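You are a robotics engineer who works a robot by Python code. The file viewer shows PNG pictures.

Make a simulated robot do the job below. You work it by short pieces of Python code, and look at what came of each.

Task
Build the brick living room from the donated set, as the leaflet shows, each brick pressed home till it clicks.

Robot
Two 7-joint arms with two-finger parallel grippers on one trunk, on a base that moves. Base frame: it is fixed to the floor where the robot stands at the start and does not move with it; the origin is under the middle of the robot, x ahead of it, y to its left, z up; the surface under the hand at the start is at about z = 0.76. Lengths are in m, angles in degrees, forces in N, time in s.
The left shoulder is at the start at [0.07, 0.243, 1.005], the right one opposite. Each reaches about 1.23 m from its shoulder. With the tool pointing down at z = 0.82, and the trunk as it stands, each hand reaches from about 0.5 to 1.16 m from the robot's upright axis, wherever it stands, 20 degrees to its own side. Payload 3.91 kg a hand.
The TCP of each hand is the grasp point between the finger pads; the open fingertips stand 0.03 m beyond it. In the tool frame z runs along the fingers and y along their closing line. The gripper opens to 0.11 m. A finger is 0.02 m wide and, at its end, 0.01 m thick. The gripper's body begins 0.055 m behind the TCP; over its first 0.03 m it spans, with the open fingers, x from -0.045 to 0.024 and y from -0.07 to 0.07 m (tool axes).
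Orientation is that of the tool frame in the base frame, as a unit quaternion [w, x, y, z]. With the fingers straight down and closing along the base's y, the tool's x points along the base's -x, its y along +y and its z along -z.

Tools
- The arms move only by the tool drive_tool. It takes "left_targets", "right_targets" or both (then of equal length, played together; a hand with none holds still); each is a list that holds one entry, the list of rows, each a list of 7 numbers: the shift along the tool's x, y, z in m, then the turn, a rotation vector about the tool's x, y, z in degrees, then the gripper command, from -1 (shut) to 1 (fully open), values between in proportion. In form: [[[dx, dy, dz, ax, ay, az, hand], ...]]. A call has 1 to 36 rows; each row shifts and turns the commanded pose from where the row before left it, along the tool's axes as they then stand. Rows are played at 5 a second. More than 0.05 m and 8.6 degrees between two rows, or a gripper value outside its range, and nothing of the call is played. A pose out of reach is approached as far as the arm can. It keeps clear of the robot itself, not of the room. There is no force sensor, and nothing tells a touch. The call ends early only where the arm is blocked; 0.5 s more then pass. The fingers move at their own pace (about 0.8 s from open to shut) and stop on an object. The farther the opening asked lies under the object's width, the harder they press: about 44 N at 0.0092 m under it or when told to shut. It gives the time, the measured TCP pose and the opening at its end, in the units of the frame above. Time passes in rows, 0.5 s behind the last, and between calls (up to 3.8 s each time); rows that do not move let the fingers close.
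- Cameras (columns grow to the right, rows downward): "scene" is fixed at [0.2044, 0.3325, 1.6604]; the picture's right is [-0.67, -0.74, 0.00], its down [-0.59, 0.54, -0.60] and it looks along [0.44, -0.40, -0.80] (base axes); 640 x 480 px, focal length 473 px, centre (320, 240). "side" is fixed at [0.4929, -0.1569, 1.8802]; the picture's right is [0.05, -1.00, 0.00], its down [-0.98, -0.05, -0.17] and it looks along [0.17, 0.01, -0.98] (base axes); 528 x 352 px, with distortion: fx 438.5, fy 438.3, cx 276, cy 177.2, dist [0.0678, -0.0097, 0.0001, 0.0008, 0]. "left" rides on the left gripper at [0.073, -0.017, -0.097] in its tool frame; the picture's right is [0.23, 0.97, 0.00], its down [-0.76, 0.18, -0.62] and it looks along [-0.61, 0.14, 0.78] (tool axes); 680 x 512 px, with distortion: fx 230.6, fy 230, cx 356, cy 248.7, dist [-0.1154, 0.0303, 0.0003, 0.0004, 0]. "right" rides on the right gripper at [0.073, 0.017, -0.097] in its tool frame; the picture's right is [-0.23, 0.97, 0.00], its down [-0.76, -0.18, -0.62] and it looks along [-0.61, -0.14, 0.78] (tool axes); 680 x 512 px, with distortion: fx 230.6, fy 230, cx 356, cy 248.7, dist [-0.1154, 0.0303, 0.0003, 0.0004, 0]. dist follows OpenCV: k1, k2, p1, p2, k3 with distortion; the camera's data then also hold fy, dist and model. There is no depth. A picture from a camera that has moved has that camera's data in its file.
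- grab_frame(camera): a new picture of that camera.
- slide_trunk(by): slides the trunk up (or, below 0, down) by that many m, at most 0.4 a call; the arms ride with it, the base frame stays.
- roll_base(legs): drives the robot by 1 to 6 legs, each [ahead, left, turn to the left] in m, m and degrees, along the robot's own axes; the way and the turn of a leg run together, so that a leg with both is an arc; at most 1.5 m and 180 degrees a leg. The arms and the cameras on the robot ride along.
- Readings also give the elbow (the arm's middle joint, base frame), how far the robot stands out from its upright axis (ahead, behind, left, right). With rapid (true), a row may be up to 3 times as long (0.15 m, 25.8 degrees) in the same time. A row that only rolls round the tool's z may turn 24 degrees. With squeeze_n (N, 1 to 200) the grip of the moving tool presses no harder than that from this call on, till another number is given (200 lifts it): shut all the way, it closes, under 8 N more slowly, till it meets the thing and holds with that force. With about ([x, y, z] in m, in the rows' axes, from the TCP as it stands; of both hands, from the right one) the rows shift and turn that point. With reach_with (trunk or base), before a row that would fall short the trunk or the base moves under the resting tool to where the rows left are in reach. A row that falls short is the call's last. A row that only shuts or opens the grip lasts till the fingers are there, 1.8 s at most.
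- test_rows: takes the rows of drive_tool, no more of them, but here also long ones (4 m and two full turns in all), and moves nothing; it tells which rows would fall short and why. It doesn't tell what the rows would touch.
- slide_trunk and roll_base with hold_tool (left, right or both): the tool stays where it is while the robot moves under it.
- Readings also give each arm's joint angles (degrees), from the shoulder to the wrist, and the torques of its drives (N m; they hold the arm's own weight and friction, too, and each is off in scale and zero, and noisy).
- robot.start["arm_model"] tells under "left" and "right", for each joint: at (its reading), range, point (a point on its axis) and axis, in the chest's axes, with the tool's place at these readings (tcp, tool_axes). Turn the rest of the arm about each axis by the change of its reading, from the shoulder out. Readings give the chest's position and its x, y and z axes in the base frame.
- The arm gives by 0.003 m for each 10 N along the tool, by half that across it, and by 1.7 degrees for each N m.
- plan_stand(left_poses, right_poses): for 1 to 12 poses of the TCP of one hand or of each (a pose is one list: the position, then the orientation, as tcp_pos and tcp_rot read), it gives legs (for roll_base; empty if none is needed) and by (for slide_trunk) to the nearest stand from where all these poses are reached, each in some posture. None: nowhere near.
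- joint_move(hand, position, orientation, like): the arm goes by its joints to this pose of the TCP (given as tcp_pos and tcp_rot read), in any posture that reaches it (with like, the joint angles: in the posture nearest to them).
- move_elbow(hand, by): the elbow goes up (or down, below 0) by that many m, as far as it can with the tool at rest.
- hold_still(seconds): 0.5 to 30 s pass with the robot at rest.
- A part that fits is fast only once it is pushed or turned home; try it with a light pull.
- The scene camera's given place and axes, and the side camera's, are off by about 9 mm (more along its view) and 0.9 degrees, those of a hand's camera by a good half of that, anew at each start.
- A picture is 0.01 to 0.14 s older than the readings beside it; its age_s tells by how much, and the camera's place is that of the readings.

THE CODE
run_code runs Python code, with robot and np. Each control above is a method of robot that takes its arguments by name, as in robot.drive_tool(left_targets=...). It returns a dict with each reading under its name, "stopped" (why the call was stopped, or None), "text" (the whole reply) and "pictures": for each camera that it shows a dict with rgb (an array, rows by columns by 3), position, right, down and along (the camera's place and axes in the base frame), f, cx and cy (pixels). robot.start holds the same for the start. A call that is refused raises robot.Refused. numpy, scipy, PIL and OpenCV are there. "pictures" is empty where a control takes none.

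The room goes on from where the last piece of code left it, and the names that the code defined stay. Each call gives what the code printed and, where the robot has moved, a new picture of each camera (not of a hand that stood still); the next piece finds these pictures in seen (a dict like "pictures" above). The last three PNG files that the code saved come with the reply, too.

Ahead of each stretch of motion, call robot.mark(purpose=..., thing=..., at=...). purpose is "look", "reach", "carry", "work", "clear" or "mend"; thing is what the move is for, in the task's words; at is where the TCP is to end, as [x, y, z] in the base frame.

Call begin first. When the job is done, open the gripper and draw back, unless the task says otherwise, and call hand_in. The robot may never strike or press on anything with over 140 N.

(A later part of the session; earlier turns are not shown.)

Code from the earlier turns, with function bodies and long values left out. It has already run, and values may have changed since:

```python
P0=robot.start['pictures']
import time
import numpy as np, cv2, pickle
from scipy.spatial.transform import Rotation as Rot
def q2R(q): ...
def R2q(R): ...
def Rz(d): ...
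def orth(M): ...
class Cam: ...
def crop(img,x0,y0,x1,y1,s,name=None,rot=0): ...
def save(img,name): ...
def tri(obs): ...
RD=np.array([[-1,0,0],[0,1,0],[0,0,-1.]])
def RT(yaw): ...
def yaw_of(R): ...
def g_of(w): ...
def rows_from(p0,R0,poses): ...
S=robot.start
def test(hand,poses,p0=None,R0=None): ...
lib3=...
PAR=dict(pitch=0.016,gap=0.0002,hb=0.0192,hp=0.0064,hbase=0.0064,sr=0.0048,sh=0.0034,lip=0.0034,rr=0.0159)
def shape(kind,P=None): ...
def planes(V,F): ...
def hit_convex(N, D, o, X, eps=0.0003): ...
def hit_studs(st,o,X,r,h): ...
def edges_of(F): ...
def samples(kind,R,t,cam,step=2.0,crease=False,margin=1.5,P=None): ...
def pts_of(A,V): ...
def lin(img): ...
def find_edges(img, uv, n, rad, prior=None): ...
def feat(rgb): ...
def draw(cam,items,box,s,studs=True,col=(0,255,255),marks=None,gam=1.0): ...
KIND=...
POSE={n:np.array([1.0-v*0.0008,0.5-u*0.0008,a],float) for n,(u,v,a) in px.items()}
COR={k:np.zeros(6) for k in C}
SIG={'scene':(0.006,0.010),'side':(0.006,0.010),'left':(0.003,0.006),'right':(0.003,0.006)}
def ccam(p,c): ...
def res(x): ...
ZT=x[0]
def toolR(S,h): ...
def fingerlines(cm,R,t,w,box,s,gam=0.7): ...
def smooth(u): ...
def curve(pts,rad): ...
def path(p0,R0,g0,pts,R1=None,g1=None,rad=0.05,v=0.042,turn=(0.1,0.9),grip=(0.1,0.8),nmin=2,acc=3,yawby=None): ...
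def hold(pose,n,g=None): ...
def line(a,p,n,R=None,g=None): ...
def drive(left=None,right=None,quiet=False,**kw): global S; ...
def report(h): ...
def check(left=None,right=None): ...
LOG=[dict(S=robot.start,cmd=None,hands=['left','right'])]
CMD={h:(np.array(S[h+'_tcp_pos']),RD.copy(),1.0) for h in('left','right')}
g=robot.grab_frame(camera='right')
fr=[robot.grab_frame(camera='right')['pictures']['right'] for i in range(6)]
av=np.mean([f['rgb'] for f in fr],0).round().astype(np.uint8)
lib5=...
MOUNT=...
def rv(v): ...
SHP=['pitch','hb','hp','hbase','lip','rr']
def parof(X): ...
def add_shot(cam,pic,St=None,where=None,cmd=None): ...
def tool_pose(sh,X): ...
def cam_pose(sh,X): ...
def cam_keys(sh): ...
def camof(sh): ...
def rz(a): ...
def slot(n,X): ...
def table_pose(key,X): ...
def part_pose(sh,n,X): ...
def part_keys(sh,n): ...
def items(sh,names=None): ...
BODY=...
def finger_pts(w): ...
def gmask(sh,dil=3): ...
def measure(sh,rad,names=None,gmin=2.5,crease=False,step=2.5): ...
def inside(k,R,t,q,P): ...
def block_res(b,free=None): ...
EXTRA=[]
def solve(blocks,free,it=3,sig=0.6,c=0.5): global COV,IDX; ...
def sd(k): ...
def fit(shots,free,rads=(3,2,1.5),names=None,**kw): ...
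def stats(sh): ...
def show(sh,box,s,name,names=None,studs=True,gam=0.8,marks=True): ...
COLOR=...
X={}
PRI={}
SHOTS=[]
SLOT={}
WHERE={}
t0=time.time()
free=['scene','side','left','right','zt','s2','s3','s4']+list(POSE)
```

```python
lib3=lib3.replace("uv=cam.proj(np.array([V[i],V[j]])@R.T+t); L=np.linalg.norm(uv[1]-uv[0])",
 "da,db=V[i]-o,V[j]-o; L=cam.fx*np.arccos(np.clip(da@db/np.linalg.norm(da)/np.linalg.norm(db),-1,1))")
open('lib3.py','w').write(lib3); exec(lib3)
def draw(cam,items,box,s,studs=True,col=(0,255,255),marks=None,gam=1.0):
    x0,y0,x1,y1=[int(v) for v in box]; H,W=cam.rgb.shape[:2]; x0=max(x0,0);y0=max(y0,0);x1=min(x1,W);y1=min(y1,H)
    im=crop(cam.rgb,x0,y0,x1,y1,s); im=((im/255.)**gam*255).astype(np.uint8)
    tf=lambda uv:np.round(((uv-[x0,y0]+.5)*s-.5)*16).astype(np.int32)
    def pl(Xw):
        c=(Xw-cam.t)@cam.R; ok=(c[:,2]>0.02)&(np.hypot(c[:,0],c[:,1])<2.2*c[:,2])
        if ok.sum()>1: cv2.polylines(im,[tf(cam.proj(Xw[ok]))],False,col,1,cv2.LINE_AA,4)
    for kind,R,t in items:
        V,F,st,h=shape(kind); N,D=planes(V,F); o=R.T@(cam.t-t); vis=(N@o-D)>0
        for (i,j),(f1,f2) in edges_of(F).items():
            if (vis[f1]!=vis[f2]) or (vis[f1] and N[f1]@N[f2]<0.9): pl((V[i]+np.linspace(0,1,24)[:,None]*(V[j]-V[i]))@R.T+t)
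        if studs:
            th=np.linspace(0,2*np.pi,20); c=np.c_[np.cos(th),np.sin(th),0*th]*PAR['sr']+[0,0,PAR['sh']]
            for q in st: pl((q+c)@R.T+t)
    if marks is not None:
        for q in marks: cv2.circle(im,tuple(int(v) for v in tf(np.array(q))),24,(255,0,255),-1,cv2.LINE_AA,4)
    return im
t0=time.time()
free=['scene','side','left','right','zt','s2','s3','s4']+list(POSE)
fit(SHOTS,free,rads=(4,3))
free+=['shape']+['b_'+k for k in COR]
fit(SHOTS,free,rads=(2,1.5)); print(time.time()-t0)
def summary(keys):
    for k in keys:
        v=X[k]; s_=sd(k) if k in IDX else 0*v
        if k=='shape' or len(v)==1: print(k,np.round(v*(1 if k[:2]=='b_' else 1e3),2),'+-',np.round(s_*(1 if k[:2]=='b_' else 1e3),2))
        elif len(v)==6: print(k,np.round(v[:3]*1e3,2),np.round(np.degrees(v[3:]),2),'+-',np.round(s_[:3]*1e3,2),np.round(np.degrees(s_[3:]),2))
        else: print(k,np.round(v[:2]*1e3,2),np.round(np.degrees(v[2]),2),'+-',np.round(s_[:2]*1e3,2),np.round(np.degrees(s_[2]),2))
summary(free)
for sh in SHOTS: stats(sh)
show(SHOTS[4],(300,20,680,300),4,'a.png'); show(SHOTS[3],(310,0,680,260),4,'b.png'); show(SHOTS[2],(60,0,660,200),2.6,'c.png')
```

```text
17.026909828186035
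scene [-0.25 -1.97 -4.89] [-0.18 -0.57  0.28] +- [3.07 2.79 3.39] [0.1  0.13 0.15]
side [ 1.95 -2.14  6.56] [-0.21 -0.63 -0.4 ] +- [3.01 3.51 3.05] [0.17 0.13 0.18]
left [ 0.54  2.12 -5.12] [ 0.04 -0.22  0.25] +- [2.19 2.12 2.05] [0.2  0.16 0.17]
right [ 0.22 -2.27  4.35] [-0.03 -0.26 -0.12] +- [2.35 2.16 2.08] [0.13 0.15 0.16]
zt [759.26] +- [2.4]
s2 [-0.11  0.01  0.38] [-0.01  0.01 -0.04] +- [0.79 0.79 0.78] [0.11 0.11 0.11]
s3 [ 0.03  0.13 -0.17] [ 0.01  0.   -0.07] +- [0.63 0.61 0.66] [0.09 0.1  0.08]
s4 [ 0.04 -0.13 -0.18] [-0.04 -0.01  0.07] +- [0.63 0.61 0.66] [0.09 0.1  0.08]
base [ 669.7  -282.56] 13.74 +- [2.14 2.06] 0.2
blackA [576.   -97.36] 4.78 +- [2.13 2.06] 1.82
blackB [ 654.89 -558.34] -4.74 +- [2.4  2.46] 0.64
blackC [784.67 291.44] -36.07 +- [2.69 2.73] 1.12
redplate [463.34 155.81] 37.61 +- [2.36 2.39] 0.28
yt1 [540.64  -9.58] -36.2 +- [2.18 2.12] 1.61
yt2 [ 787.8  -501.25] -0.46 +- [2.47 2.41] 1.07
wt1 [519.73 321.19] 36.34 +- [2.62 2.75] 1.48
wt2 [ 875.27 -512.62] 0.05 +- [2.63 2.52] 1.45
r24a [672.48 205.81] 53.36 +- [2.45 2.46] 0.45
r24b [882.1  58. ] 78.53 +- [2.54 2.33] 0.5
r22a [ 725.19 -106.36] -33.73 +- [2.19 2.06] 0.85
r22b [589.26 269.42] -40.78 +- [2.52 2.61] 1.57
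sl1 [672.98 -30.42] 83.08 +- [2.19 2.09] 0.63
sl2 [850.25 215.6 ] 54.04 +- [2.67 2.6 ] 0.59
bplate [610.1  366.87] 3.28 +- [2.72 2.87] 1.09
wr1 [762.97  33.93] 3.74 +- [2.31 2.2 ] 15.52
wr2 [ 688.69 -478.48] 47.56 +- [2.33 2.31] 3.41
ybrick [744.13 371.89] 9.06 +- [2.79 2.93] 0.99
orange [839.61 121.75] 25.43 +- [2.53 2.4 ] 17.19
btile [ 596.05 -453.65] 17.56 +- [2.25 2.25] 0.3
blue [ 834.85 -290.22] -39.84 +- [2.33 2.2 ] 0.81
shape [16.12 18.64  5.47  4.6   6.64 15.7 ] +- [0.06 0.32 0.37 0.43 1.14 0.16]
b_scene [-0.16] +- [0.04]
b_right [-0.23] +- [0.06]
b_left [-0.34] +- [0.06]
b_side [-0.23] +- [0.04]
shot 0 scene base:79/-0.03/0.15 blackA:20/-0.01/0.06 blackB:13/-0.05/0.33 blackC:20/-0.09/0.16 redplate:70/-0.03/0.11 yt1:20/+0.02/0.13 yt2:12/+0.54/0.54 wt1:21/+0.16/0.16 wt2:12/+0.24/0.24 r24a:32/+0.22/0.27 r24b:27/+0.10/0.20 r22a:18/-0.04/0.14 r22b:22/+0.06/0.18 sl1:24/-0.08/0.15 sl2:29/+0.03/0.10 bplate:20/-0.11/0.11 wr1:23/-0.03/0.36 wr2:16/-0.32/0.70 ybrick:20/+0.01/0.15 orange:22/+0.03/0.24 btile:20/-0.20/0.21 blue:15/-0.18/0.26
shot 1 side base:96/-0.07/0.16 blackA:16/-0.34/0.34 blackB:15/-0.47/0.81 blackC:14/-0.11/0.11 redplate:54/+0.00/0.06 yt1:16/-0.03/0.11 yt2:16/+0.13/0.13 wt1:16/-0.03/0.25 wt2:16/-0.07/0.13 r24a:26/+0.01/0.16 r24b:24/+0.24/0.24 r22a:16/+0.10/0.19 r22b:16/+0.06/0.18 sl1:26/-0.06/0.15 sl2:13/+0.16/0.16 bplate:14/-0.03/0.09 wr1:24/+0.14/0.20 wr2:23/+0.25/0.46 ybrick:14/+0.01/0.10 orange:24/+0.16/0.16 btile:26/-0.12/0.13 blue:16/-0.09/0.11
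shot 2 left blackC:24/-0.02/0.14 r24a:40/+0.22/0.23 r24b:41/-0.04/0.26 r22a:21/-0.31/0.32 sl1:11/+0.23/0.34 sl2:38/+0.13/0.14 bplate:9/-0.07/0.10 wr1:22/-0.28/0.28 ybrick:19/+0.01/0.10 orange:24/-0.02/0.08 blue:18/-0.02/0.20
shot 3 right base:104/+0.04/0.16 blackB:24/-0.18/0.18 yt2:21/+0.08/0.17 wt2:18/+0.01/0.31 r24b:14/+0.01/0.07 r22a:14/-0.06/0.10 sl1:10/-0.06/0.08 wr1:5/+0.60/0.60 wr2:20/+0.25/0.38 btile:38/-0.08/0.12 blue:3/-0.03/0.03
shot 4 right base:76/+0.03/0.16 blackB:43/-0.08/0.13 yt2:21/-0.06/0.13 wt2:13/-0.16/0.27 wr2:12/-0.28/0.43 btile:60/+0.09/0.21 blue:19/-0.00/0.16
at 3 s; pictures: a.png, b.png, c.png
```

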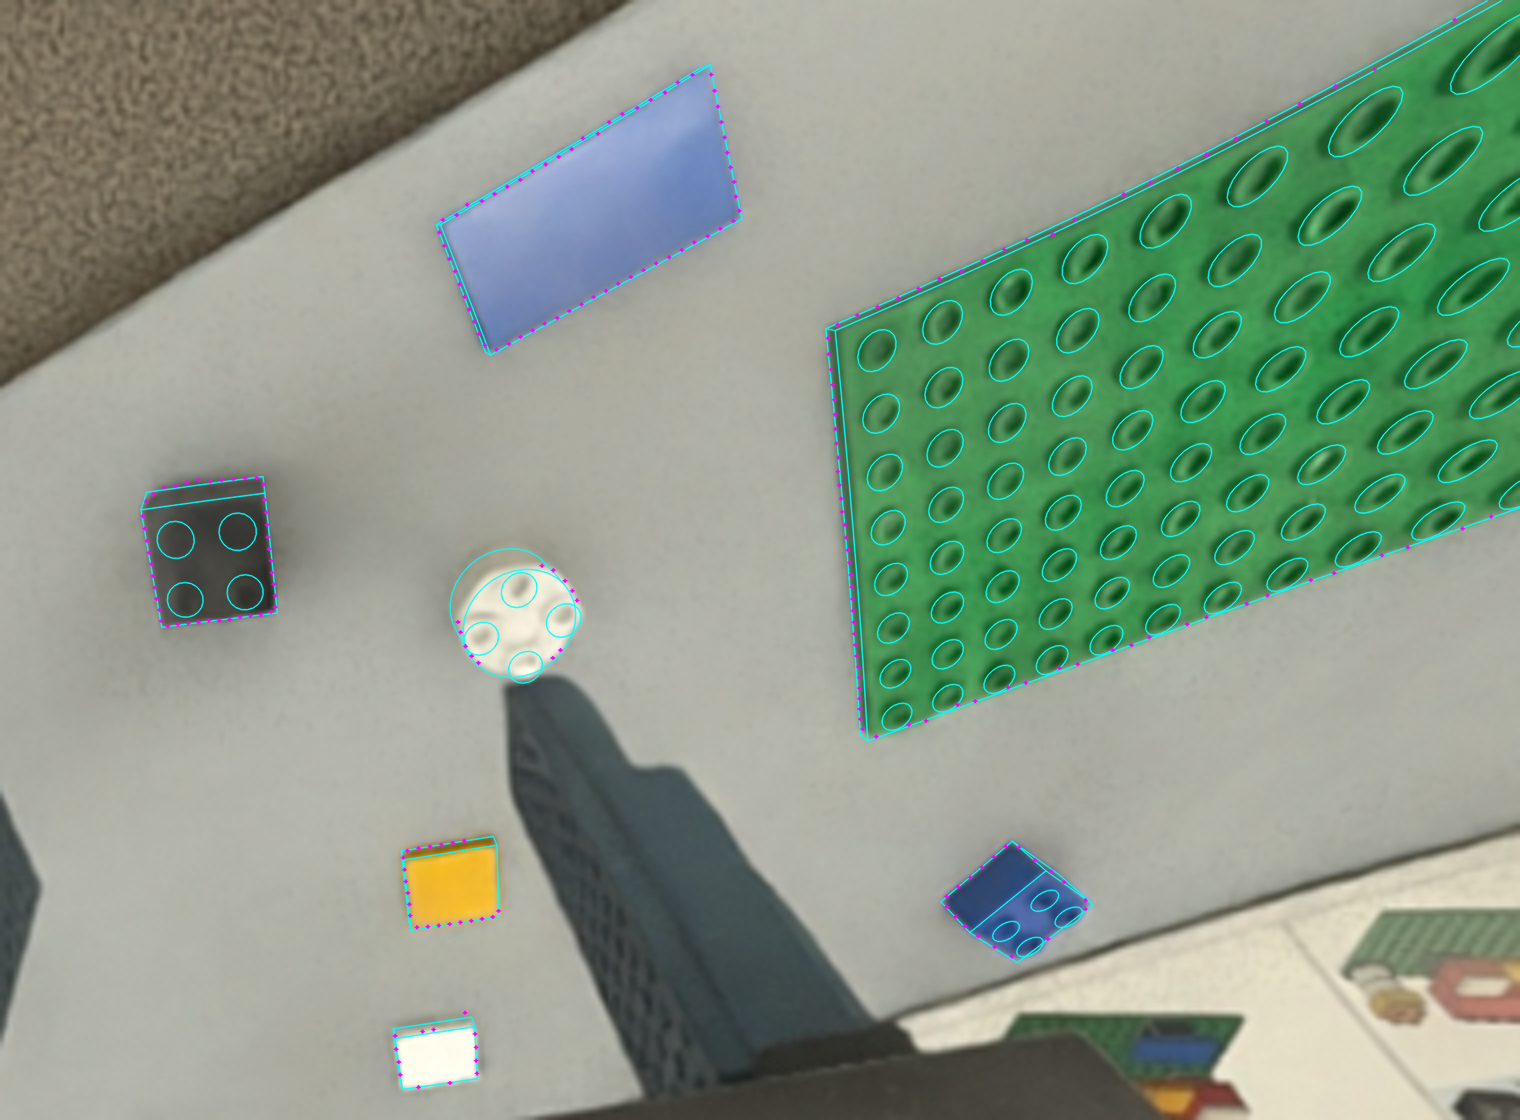

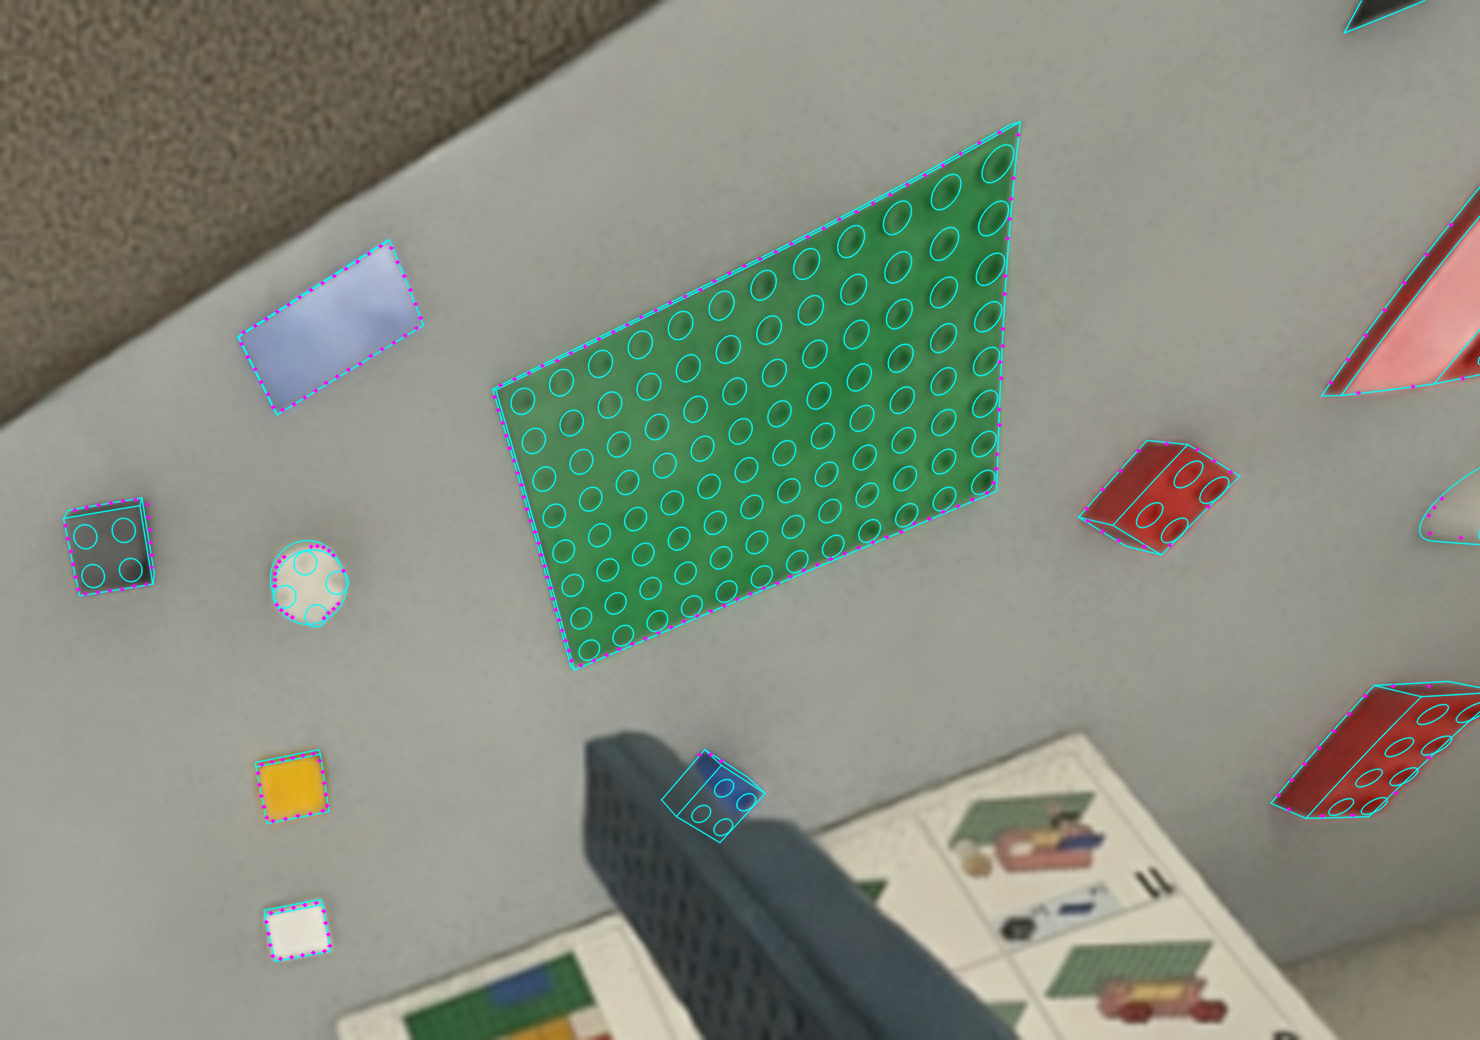

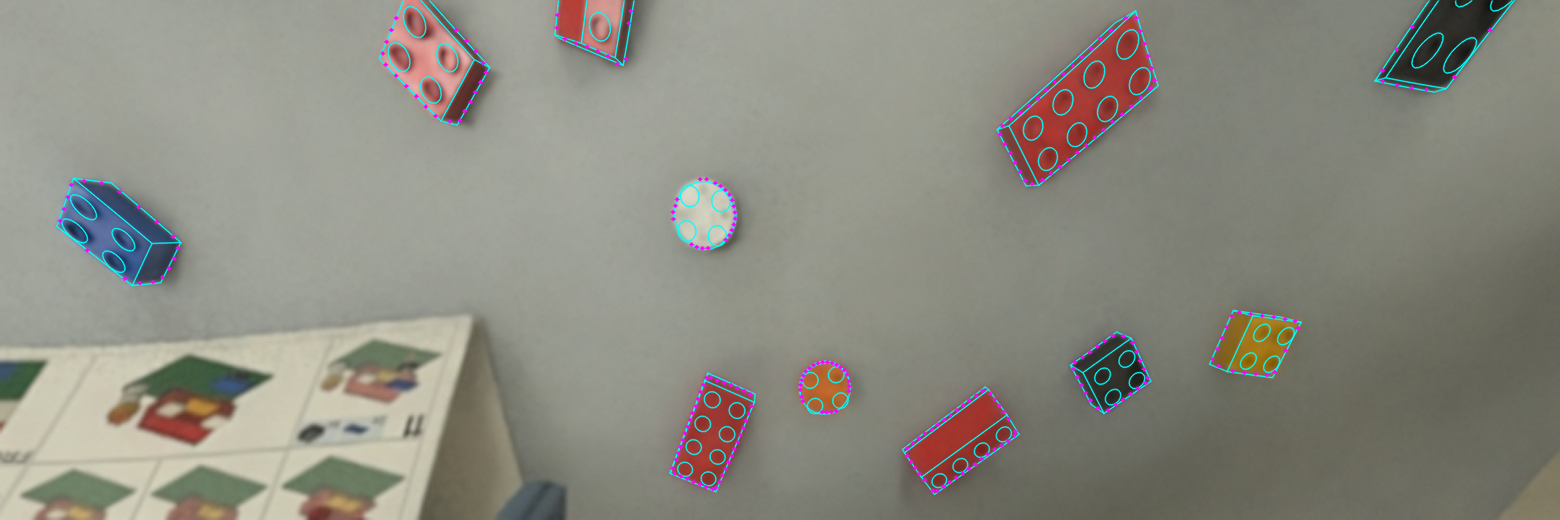

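```python
def snap(h,crops=None):
    p=robot.grab_frame(camera=h)['pictures'][h]; return add_shot(h,p)
b=X['blackB']
ps=path(*CMD['right'],[[b[0]+0.001,b[1]-0.001,0.87],[b[0]+0.001,b[1]-0.001,0.826]],RT(np.degrees(b[2])),g_of(0.052))
print(len(ps))
if check(right=ps): drive(right=ps)
```

```text
4
2 right t=4.3 cmd [ 0.6559 -0.5593  0.826 ] yaw -4.74 | read-cmd mm [-1.4  0.2 -0.4] rot [0.   0.11 0.27] w 0.0521 q [89.0, 80.6, -86.5, 110.4, -89.7, 92.1, -145.7]
at 4 s; pictures: scene, right, side
```

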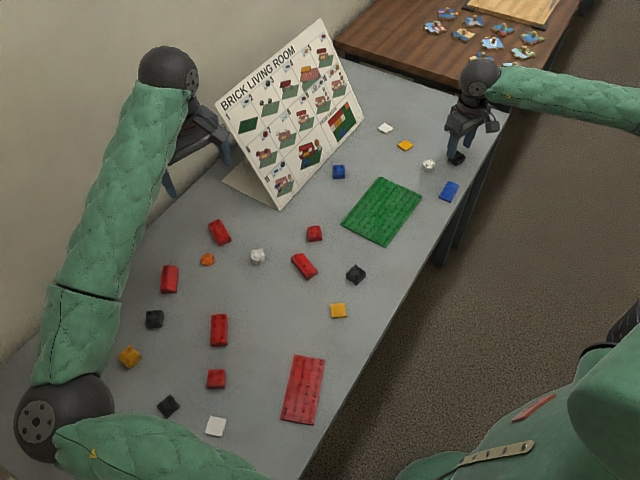

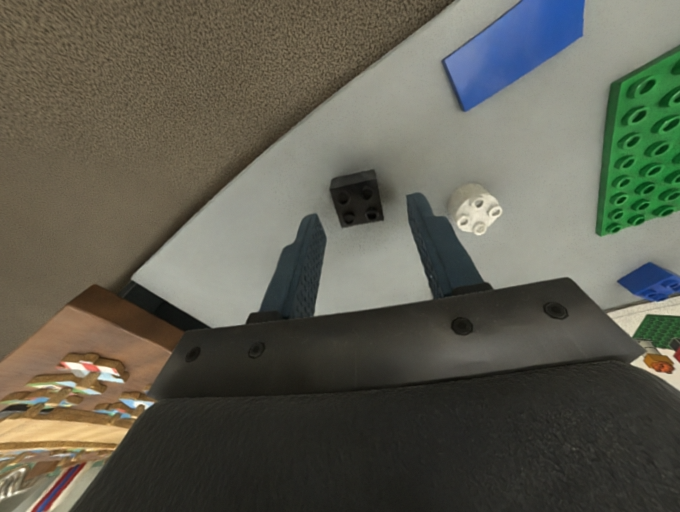

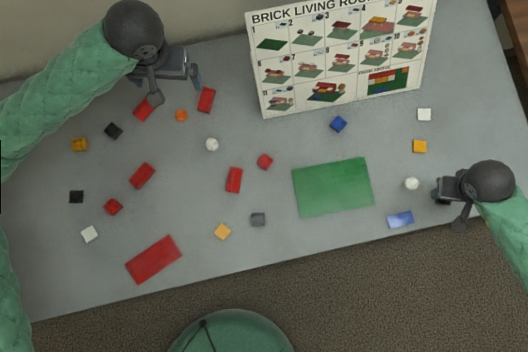

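```python
sh=add_shot('right',seen['right'])
fit([sh],['s%d'%sh['id']],rads=(6,4))
free=['scene','side','left','right','zt','s2','s3','s4','s5','shape']+list(POSE)+['b_'+k for k in COR]
fit(SHOTS,free,rads=(3,1.5))
summary(['right','zt','s3','s4','s5','shape','b_right','base','blackB','wr2','btile'])
for s_ in SHOTS[3:]:
    stats(s_); R,t=tool_pose(s_,X); c=s_['cmd']['right']
    print('  est-cmd',np.round((t-c[0])*1e3,1),'m1-est',np.round((s_['m1'][1]-t)*1e3,1),'m2-est',np.round((s_['m2'][1]-t)*1e3,1), 'rot est-cmd',np.round(np.degrees(Rot.from_matrix(R@c[1].T).as_rotvec()),2))
show(sh,(300,0,680,320),4,'a.png')
R,t=tool_pose(sh,X)
save(fingerlines(camof(sh),R,t,sh['w'],(250,160,510,330),6),'b.png')
crop((255*(seen['right']['rgb']/255)**0.6).astype(np.uint8),280,160,510,260,7,'c.png')
```

```text
right [ 0.39 -1.63  4.35] [ 0.01 -0.31 -0.12] +- [2.24 2.11 2.05] [0.11 0.14 0.16]
zt [759.04] +- [2.2]
s3 [-0.05  0.44 -0.24] [ 0.01  0.01 -0.03] +- [0.58 0.54 0.65] [0.09 0.09 0.07]
s4 [-0.22 -0.13 -0.19] [-0.03  0.01  0.11] +- [0.53 0.51 0.53] [0.09 0.09 0.07]
s5 [ 0.36 -0.34  0.12] [-0.02 -0.02 -0.09] +- [0.53 0.52 0.61] [0.09 0.09 0.07]
shape [16.1  18.6   5.55  5.33  6.91 15.73] +- [0.05 0.25 0.25 0.34 1.12 0.14]
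b_right [-0.26] +- [0.05]
base [ 669.64 -282.48] 13.73 +- [2.08 2.  ] 0.19
blackB [ 655.41 -558.44] -5.04 +- [2.32 2.27] 0.36
wr2 [ 688.15 -478.23] 37.46 +- [2.25 2.17] 7.51
btile [ 596.03 -453.54] 17.58 +- [2.18 2.12] 0.22
shot 3 right base:104/+0.05/0.15 blackB:24/-0.19/0.21 yt2:21/+0.05/0.18 wt2:18/+0.03/0.33 r24b:14/-0.03/0.11 r22a:14/-0.03/0.11 sl1:10/-0.02/0.08 wr1:4/+0.65/0.65 wr2:20/+0.38/0.46 btile:38/-0.12/0.13
  est-cmd [-0.7  0.5 -0.6] m1-est [-0.6 -0.4 -0.1] m2-est [ 0.7 -0.5  0.6] rot est-cmd [ 0.01  0.09 -0.02]
shot 4 right base:76/+0.05/0.14 blackB:41/-0.11/0.17 yt2:21/-0.10/0.16 wt2:13/-0.16/0.33 wr2:12/-0.33/0.45 btile:60/-0.01/0.21 blue:19/+0.01/0.12
  est-cmd [-1.6  1.2  2.1] m1-est [ 0.2 -0.2  1. ] m2-est [ 0.3  0.4 -0.6] rot est-cmd [-0.14 -0.    0.02]
shot 5 right base:49/-0.03/0.11 blackB:72/+0.12/0.15 wr2:14/-0.41/0.41 btile:67/+0.05/0.11 blue:17/-0.15/0.17
  est-cmd [-0.8  0.6  0.5] m1-est [-0.2  1.   0.6] m2-est [-0.6 -0.3 -0.9] rot est-cmd [-0.01  0.04  0.13]
at 4 s; pictures: a.png, b.png, c.png
```

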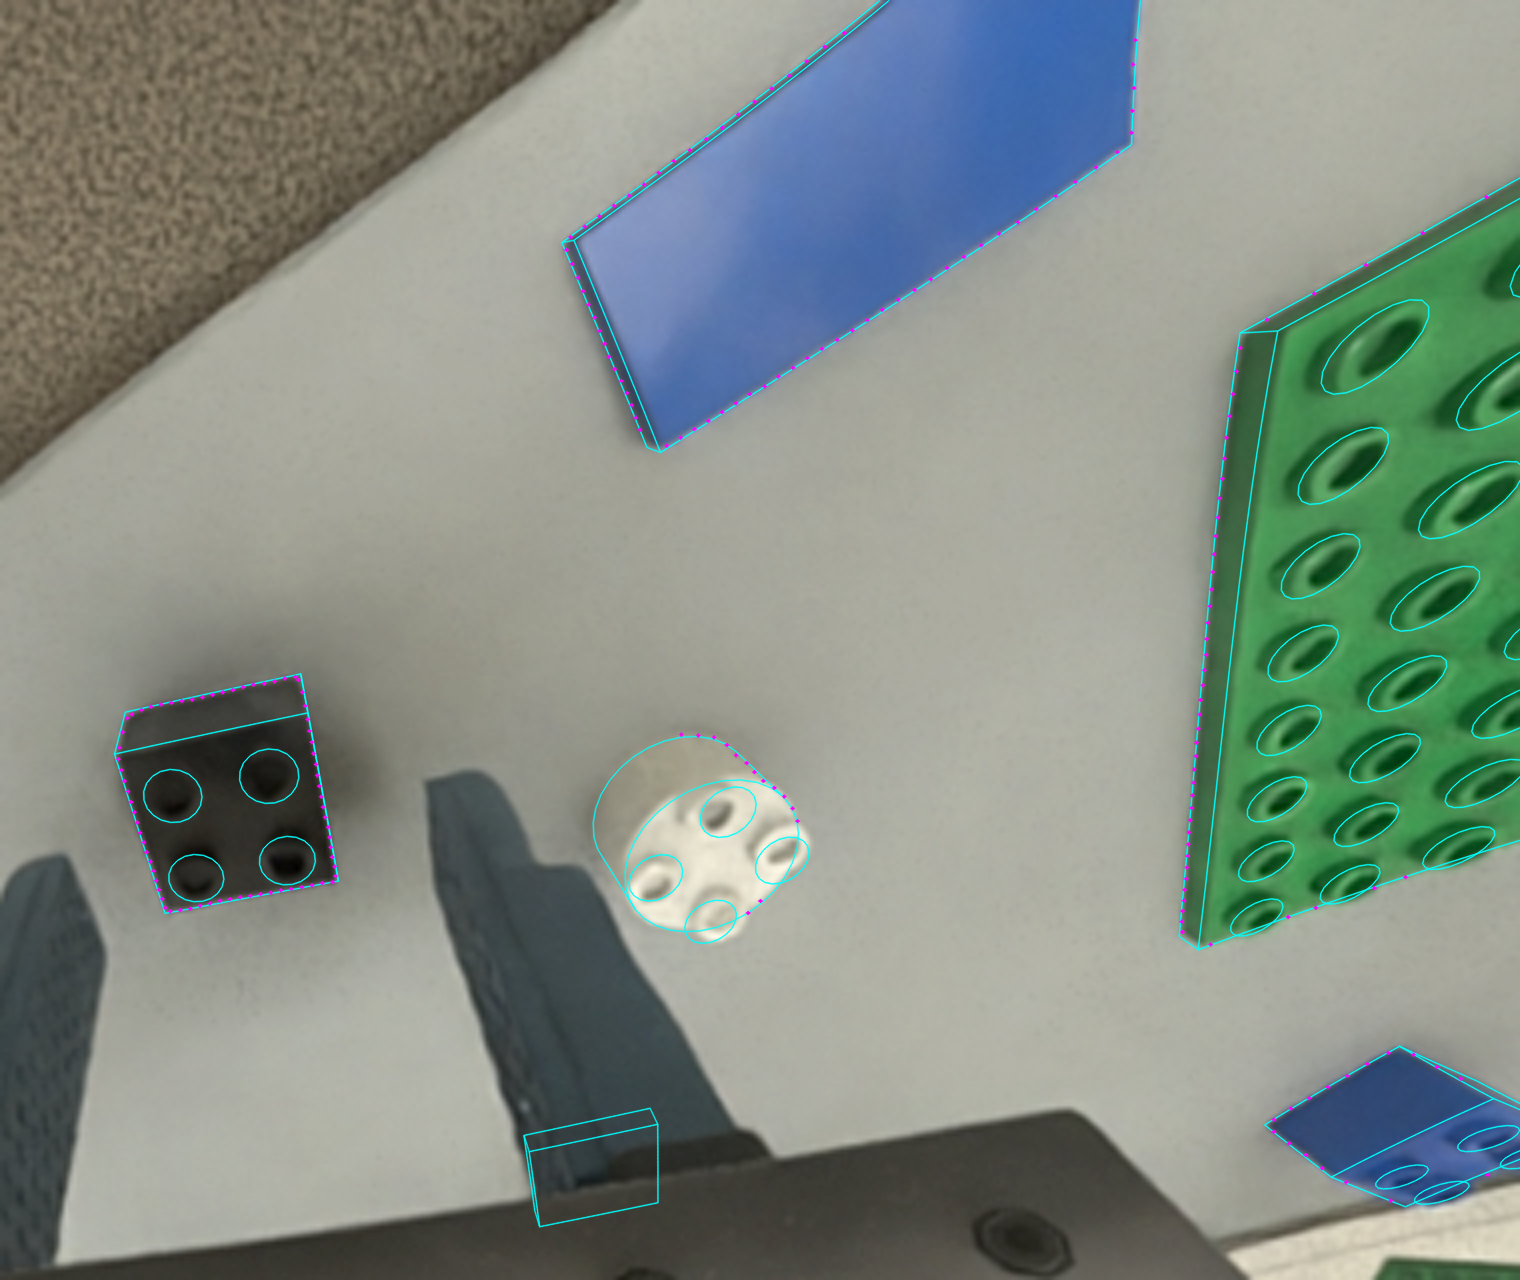

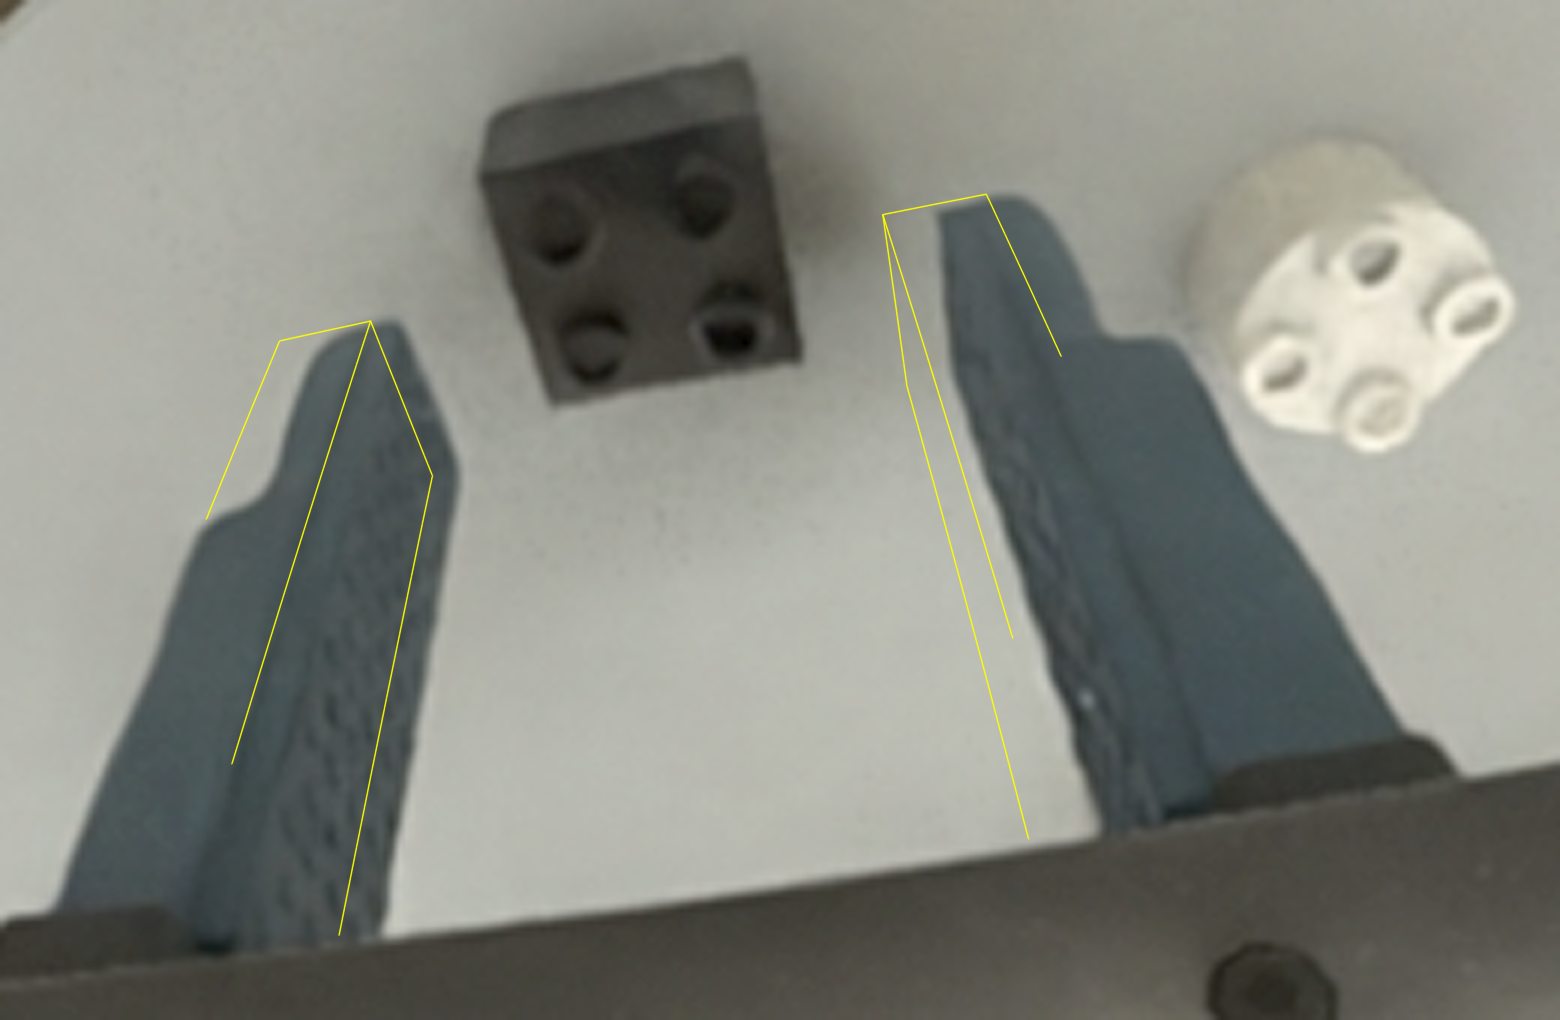

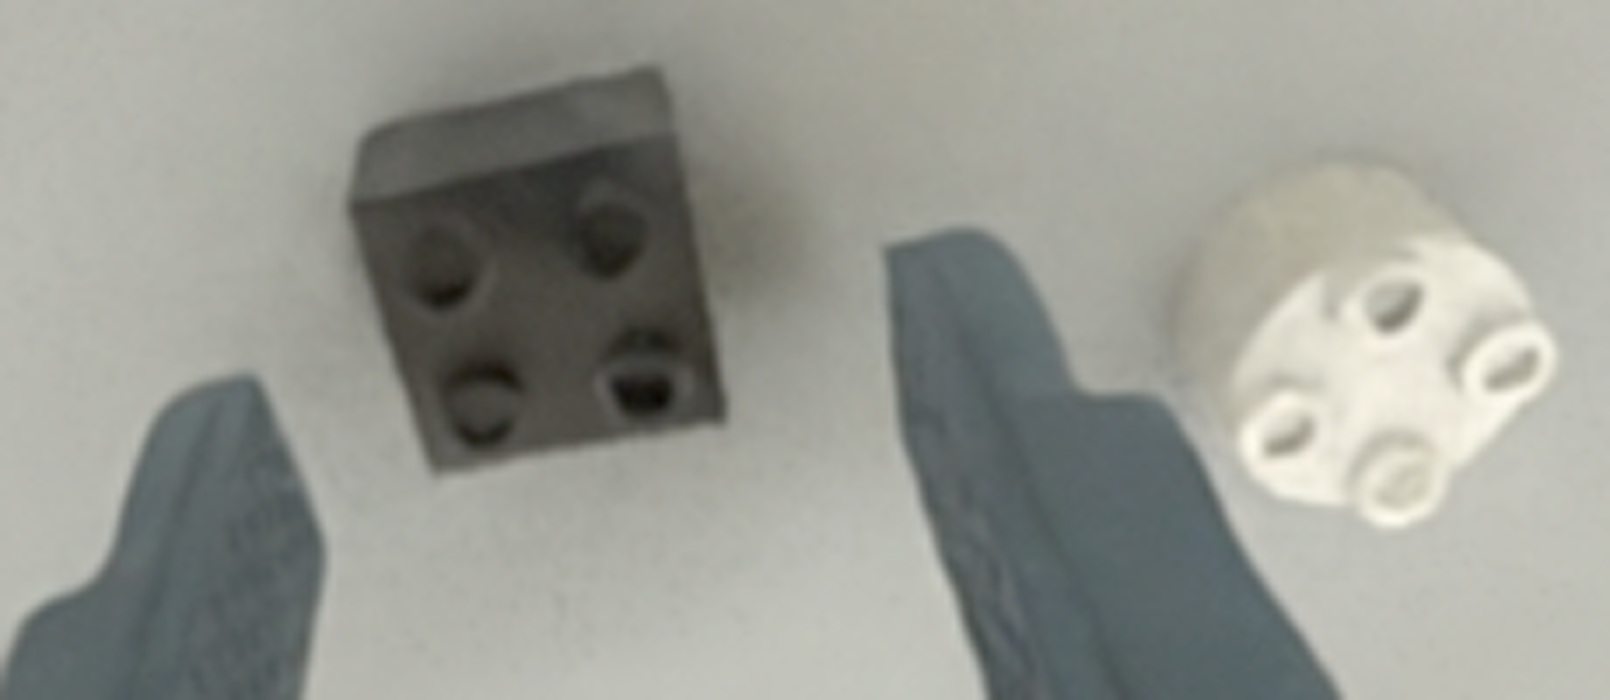

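```python
lib6=r'''
def fing_pts(spec,w,X):
    dw,fw,tap,zt=X['fing']; sg,typ,u=spec.T
    x=np.where(typ==0,u,np.where(typ==1,-fw-tap*(0.03-u),fw)); y=sg*(w/2+dw+np.where(typ==2,u,0)); z=np.where(typ==1,u,0.03+zt)
    return np.c_[x,y,z]
def fing_cam(sh,X):
    Rm,tm=MOUNT[sh['cam']]; c=X[sh['cam']]; return Cam(sh['p'],Rm@rv(c[3:]),tm+Rm@c[:3])
def fing_measure(sh,rad):
    spec=np.array([(sg,ty,u) for sg in(-1,1) for ty,us in((0,np.linspace(-0.007,0.007,8)),(1,np.linspace(-0.02,0.024,14)),(2,np.linspace(0.0015,0.0045,4))) for u in us])
    cm=fing_cam(sh,X); w=sh['w']; uv=cm.proj(fing_pts(spec,w,X)); tg=cm.proj(fing_pts(spec+[0,0,1e-4],w,X))-uv; tg/=np.linalg.norm(tg,axis=1,keepdims=True); nr=np.c_[tg[:,1],-tg[:,0]]
    cen=cm.proj(np.c_[0*spec[:,0],spec[:,0]*(w/2+0.004),0*spec[:,0]+0.015]); nr*=np.sign(((uv-cen)*nr).sum(1))[:,None]
    off,g=find_edges(sh['F'],uv,nr,rad); ok=g>2.5
    sh['fing']=(spec[ok],(uv+off[:,None]*nr)[ok],nr[ok])
def fing_res(sh,X):
    spec,q,nr=sh['fing']; return ((fing_cam(sh,X).proj(fing_pts(spec,sh['w'],X))-q)*nr).sum(1)+X['b_'+sh['cam']][0]
def fing_extra(sh):
    def fn(X):
        r=fing_res(sh,X); return np.sign(r)*np.sqrt(np.log1p((r/0.6)**2))*0.6/0.7
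    return ([sh['cam'],'fing','b_'+sh['cam']],fn)
'''
open('lib6.py','w').write(lib6); exec(lib6)
X['fing']=np.array([0,0.01,0,0.]); PRI['fing']=(X['fing'].copy(),np.array([0.001,0.0005,0.03,0.0003]))
# coarse start: shift cameras along the tool's y so that the fingers line up
for h in('left','right'): X[h][:3]+=MOUNT[h][0].T@np.array([0,-0.0038,0])
FS=[SHOTS[i] for i in(2,3,4,5)]
for rad in(5,3,2):
    for s_ in FS: fing_measure(s_,rad)
    EXTRA[:]=[fing_extra(s_) for s_ in FS]
    solve(sum([s_['bl'] for s_ in SHOTS],[]),free+['fing'],it=4,c=2 if rad>2 else 0.5)
free=free+['fing']
fit(SHOTS,free,rads=(2,1.5))
summary(['left','right','scene','side','zt','s2','s3','s4','s5','shape','b_right','b_left','base','blackB']); print(X['fing']*1e3,sd('fing')*1e3)
for s_ in FS: print(s_['id'],np.round(fing_res(s_,X),1))
for s_,n,box in((SHOTS[5],'a',(250,160,510,330)),(SHOTS[2],'b',(200,160,540,330)),(SHOTS[3],'c',(200,160,540,330))):
    R,t=tool_pose(s_,X); save(fingerlines(camof(s_),R,t,s_['w']+2*X['fing'][0],box,4.5),n+'.png')
```

```text
left [ 3.52  2.36 -4.63] [ 0.06 -0.2   0.22] +- [0.49 0.53 1.29] [0.19 0.13 0.14]
right [ 3.49 -2.56  3.7 ] [-0.02 -0.3  -0.14] +- [0.27 0.38 0.75] [0.11 0.1  0.1 ]
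scene [-1.81 -0.03 -5.78] [-0.17 -0.59  0.26] +- [2.29 2.14 2.13] [0.1  0.1  0.09]
side [-0.85 -1.36  7.09] [-0.19 -0.64 -0.43] +- [2.59 3.25 1.66] [0.17 0.13 0.1 ]
zt [759.12] +- [1.06]
s2 [-0.2   0.01  0.33] [-0.01  0.01 -0.04] +- [0.75 0.74 0.75] [0.1  0.11 0.11]
s3 [-0.01  0.44 -0.26] [-0.    0.01 -0.03] +- [0.57 0.53 0.59] [0.08 0.09 0.07]
s4 [-0.07 -0.12 -0.19] [-0.04  0.    0.1 ] +- [0.51 0.5  0.52] [0.09 0.09 0.07]
s5 [ 0.26 -0.41  0.18] [-0.02 -0.02 -0.09] +- [0.52 0.49 0.54] [0.09 0.09 0.07]
shape [16.07 18.61  5.57  5.43  6.97 15.63] +- [0.04 0.24 0.25 0.33 1.12 0.1 ]
b_right [-0.23] +- [0.05]
b_left [-0.31] +- [0.05]
base [ 669.31 -279.52] 13.75 +- [0.75 0.53] 0.12
blackB [ 655.22 -555.24] -5.01 +- [0.66 0.55] 0.33
[-6.71944373e+00  9.94184986e+00 -2.13292476e+00 -2.67967529e-03] [0.15480199 0.15930347 7.88323696 0.29668374]
2 [-0.3 -0.1 -0.1 -0.1  0.1  0.   0.1  0.1 -0.   0.2 -0.  -0.1  0.1 -0.
  0.3  0.1 -0.  -0.   0.   0.1 -0.1  0.5  0.  -0.1 -0.1]
3 [ 0.1  0.  -0.1  0.  -0.   0.1  0.2  0.1  0.1  0.1  0.2  0.2  0.2  0.4
  0.2  0.1  0.   0.4 -0.2 -0.1 -0.1  0.4  0.3  0.2  0.2  0.1]
4 [-0.1 -0.1 -0.2 -0.   0.1  0.2 -0.  -0.1  0.1  0.1  0.  -0.2 -0.1 -0.2
  0.  -0.   0.1 -0.  -0.1 -0.2 -0.1  0.   0.2  0.1 -0.1 -0.3 -1.5 -0.8
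 -1.   0.8]
5 [-0.1 -0.2 -0.3 -0.3 -0.1  0.   0.2  0.3 -0.2 -0.3 -0.3 -0.2 -0.2 -0.3
 -0.1 -0.2 -0.1 -0.1 -0.1  0.  -0.  -0.1 -0.1 -0.2 -0.3 -0.3 -0.4 -0.2
 -0.1 -0.1  0.1  0.2 -0.1]
at 4 s; pictures: a.png, b.png, c.png
```

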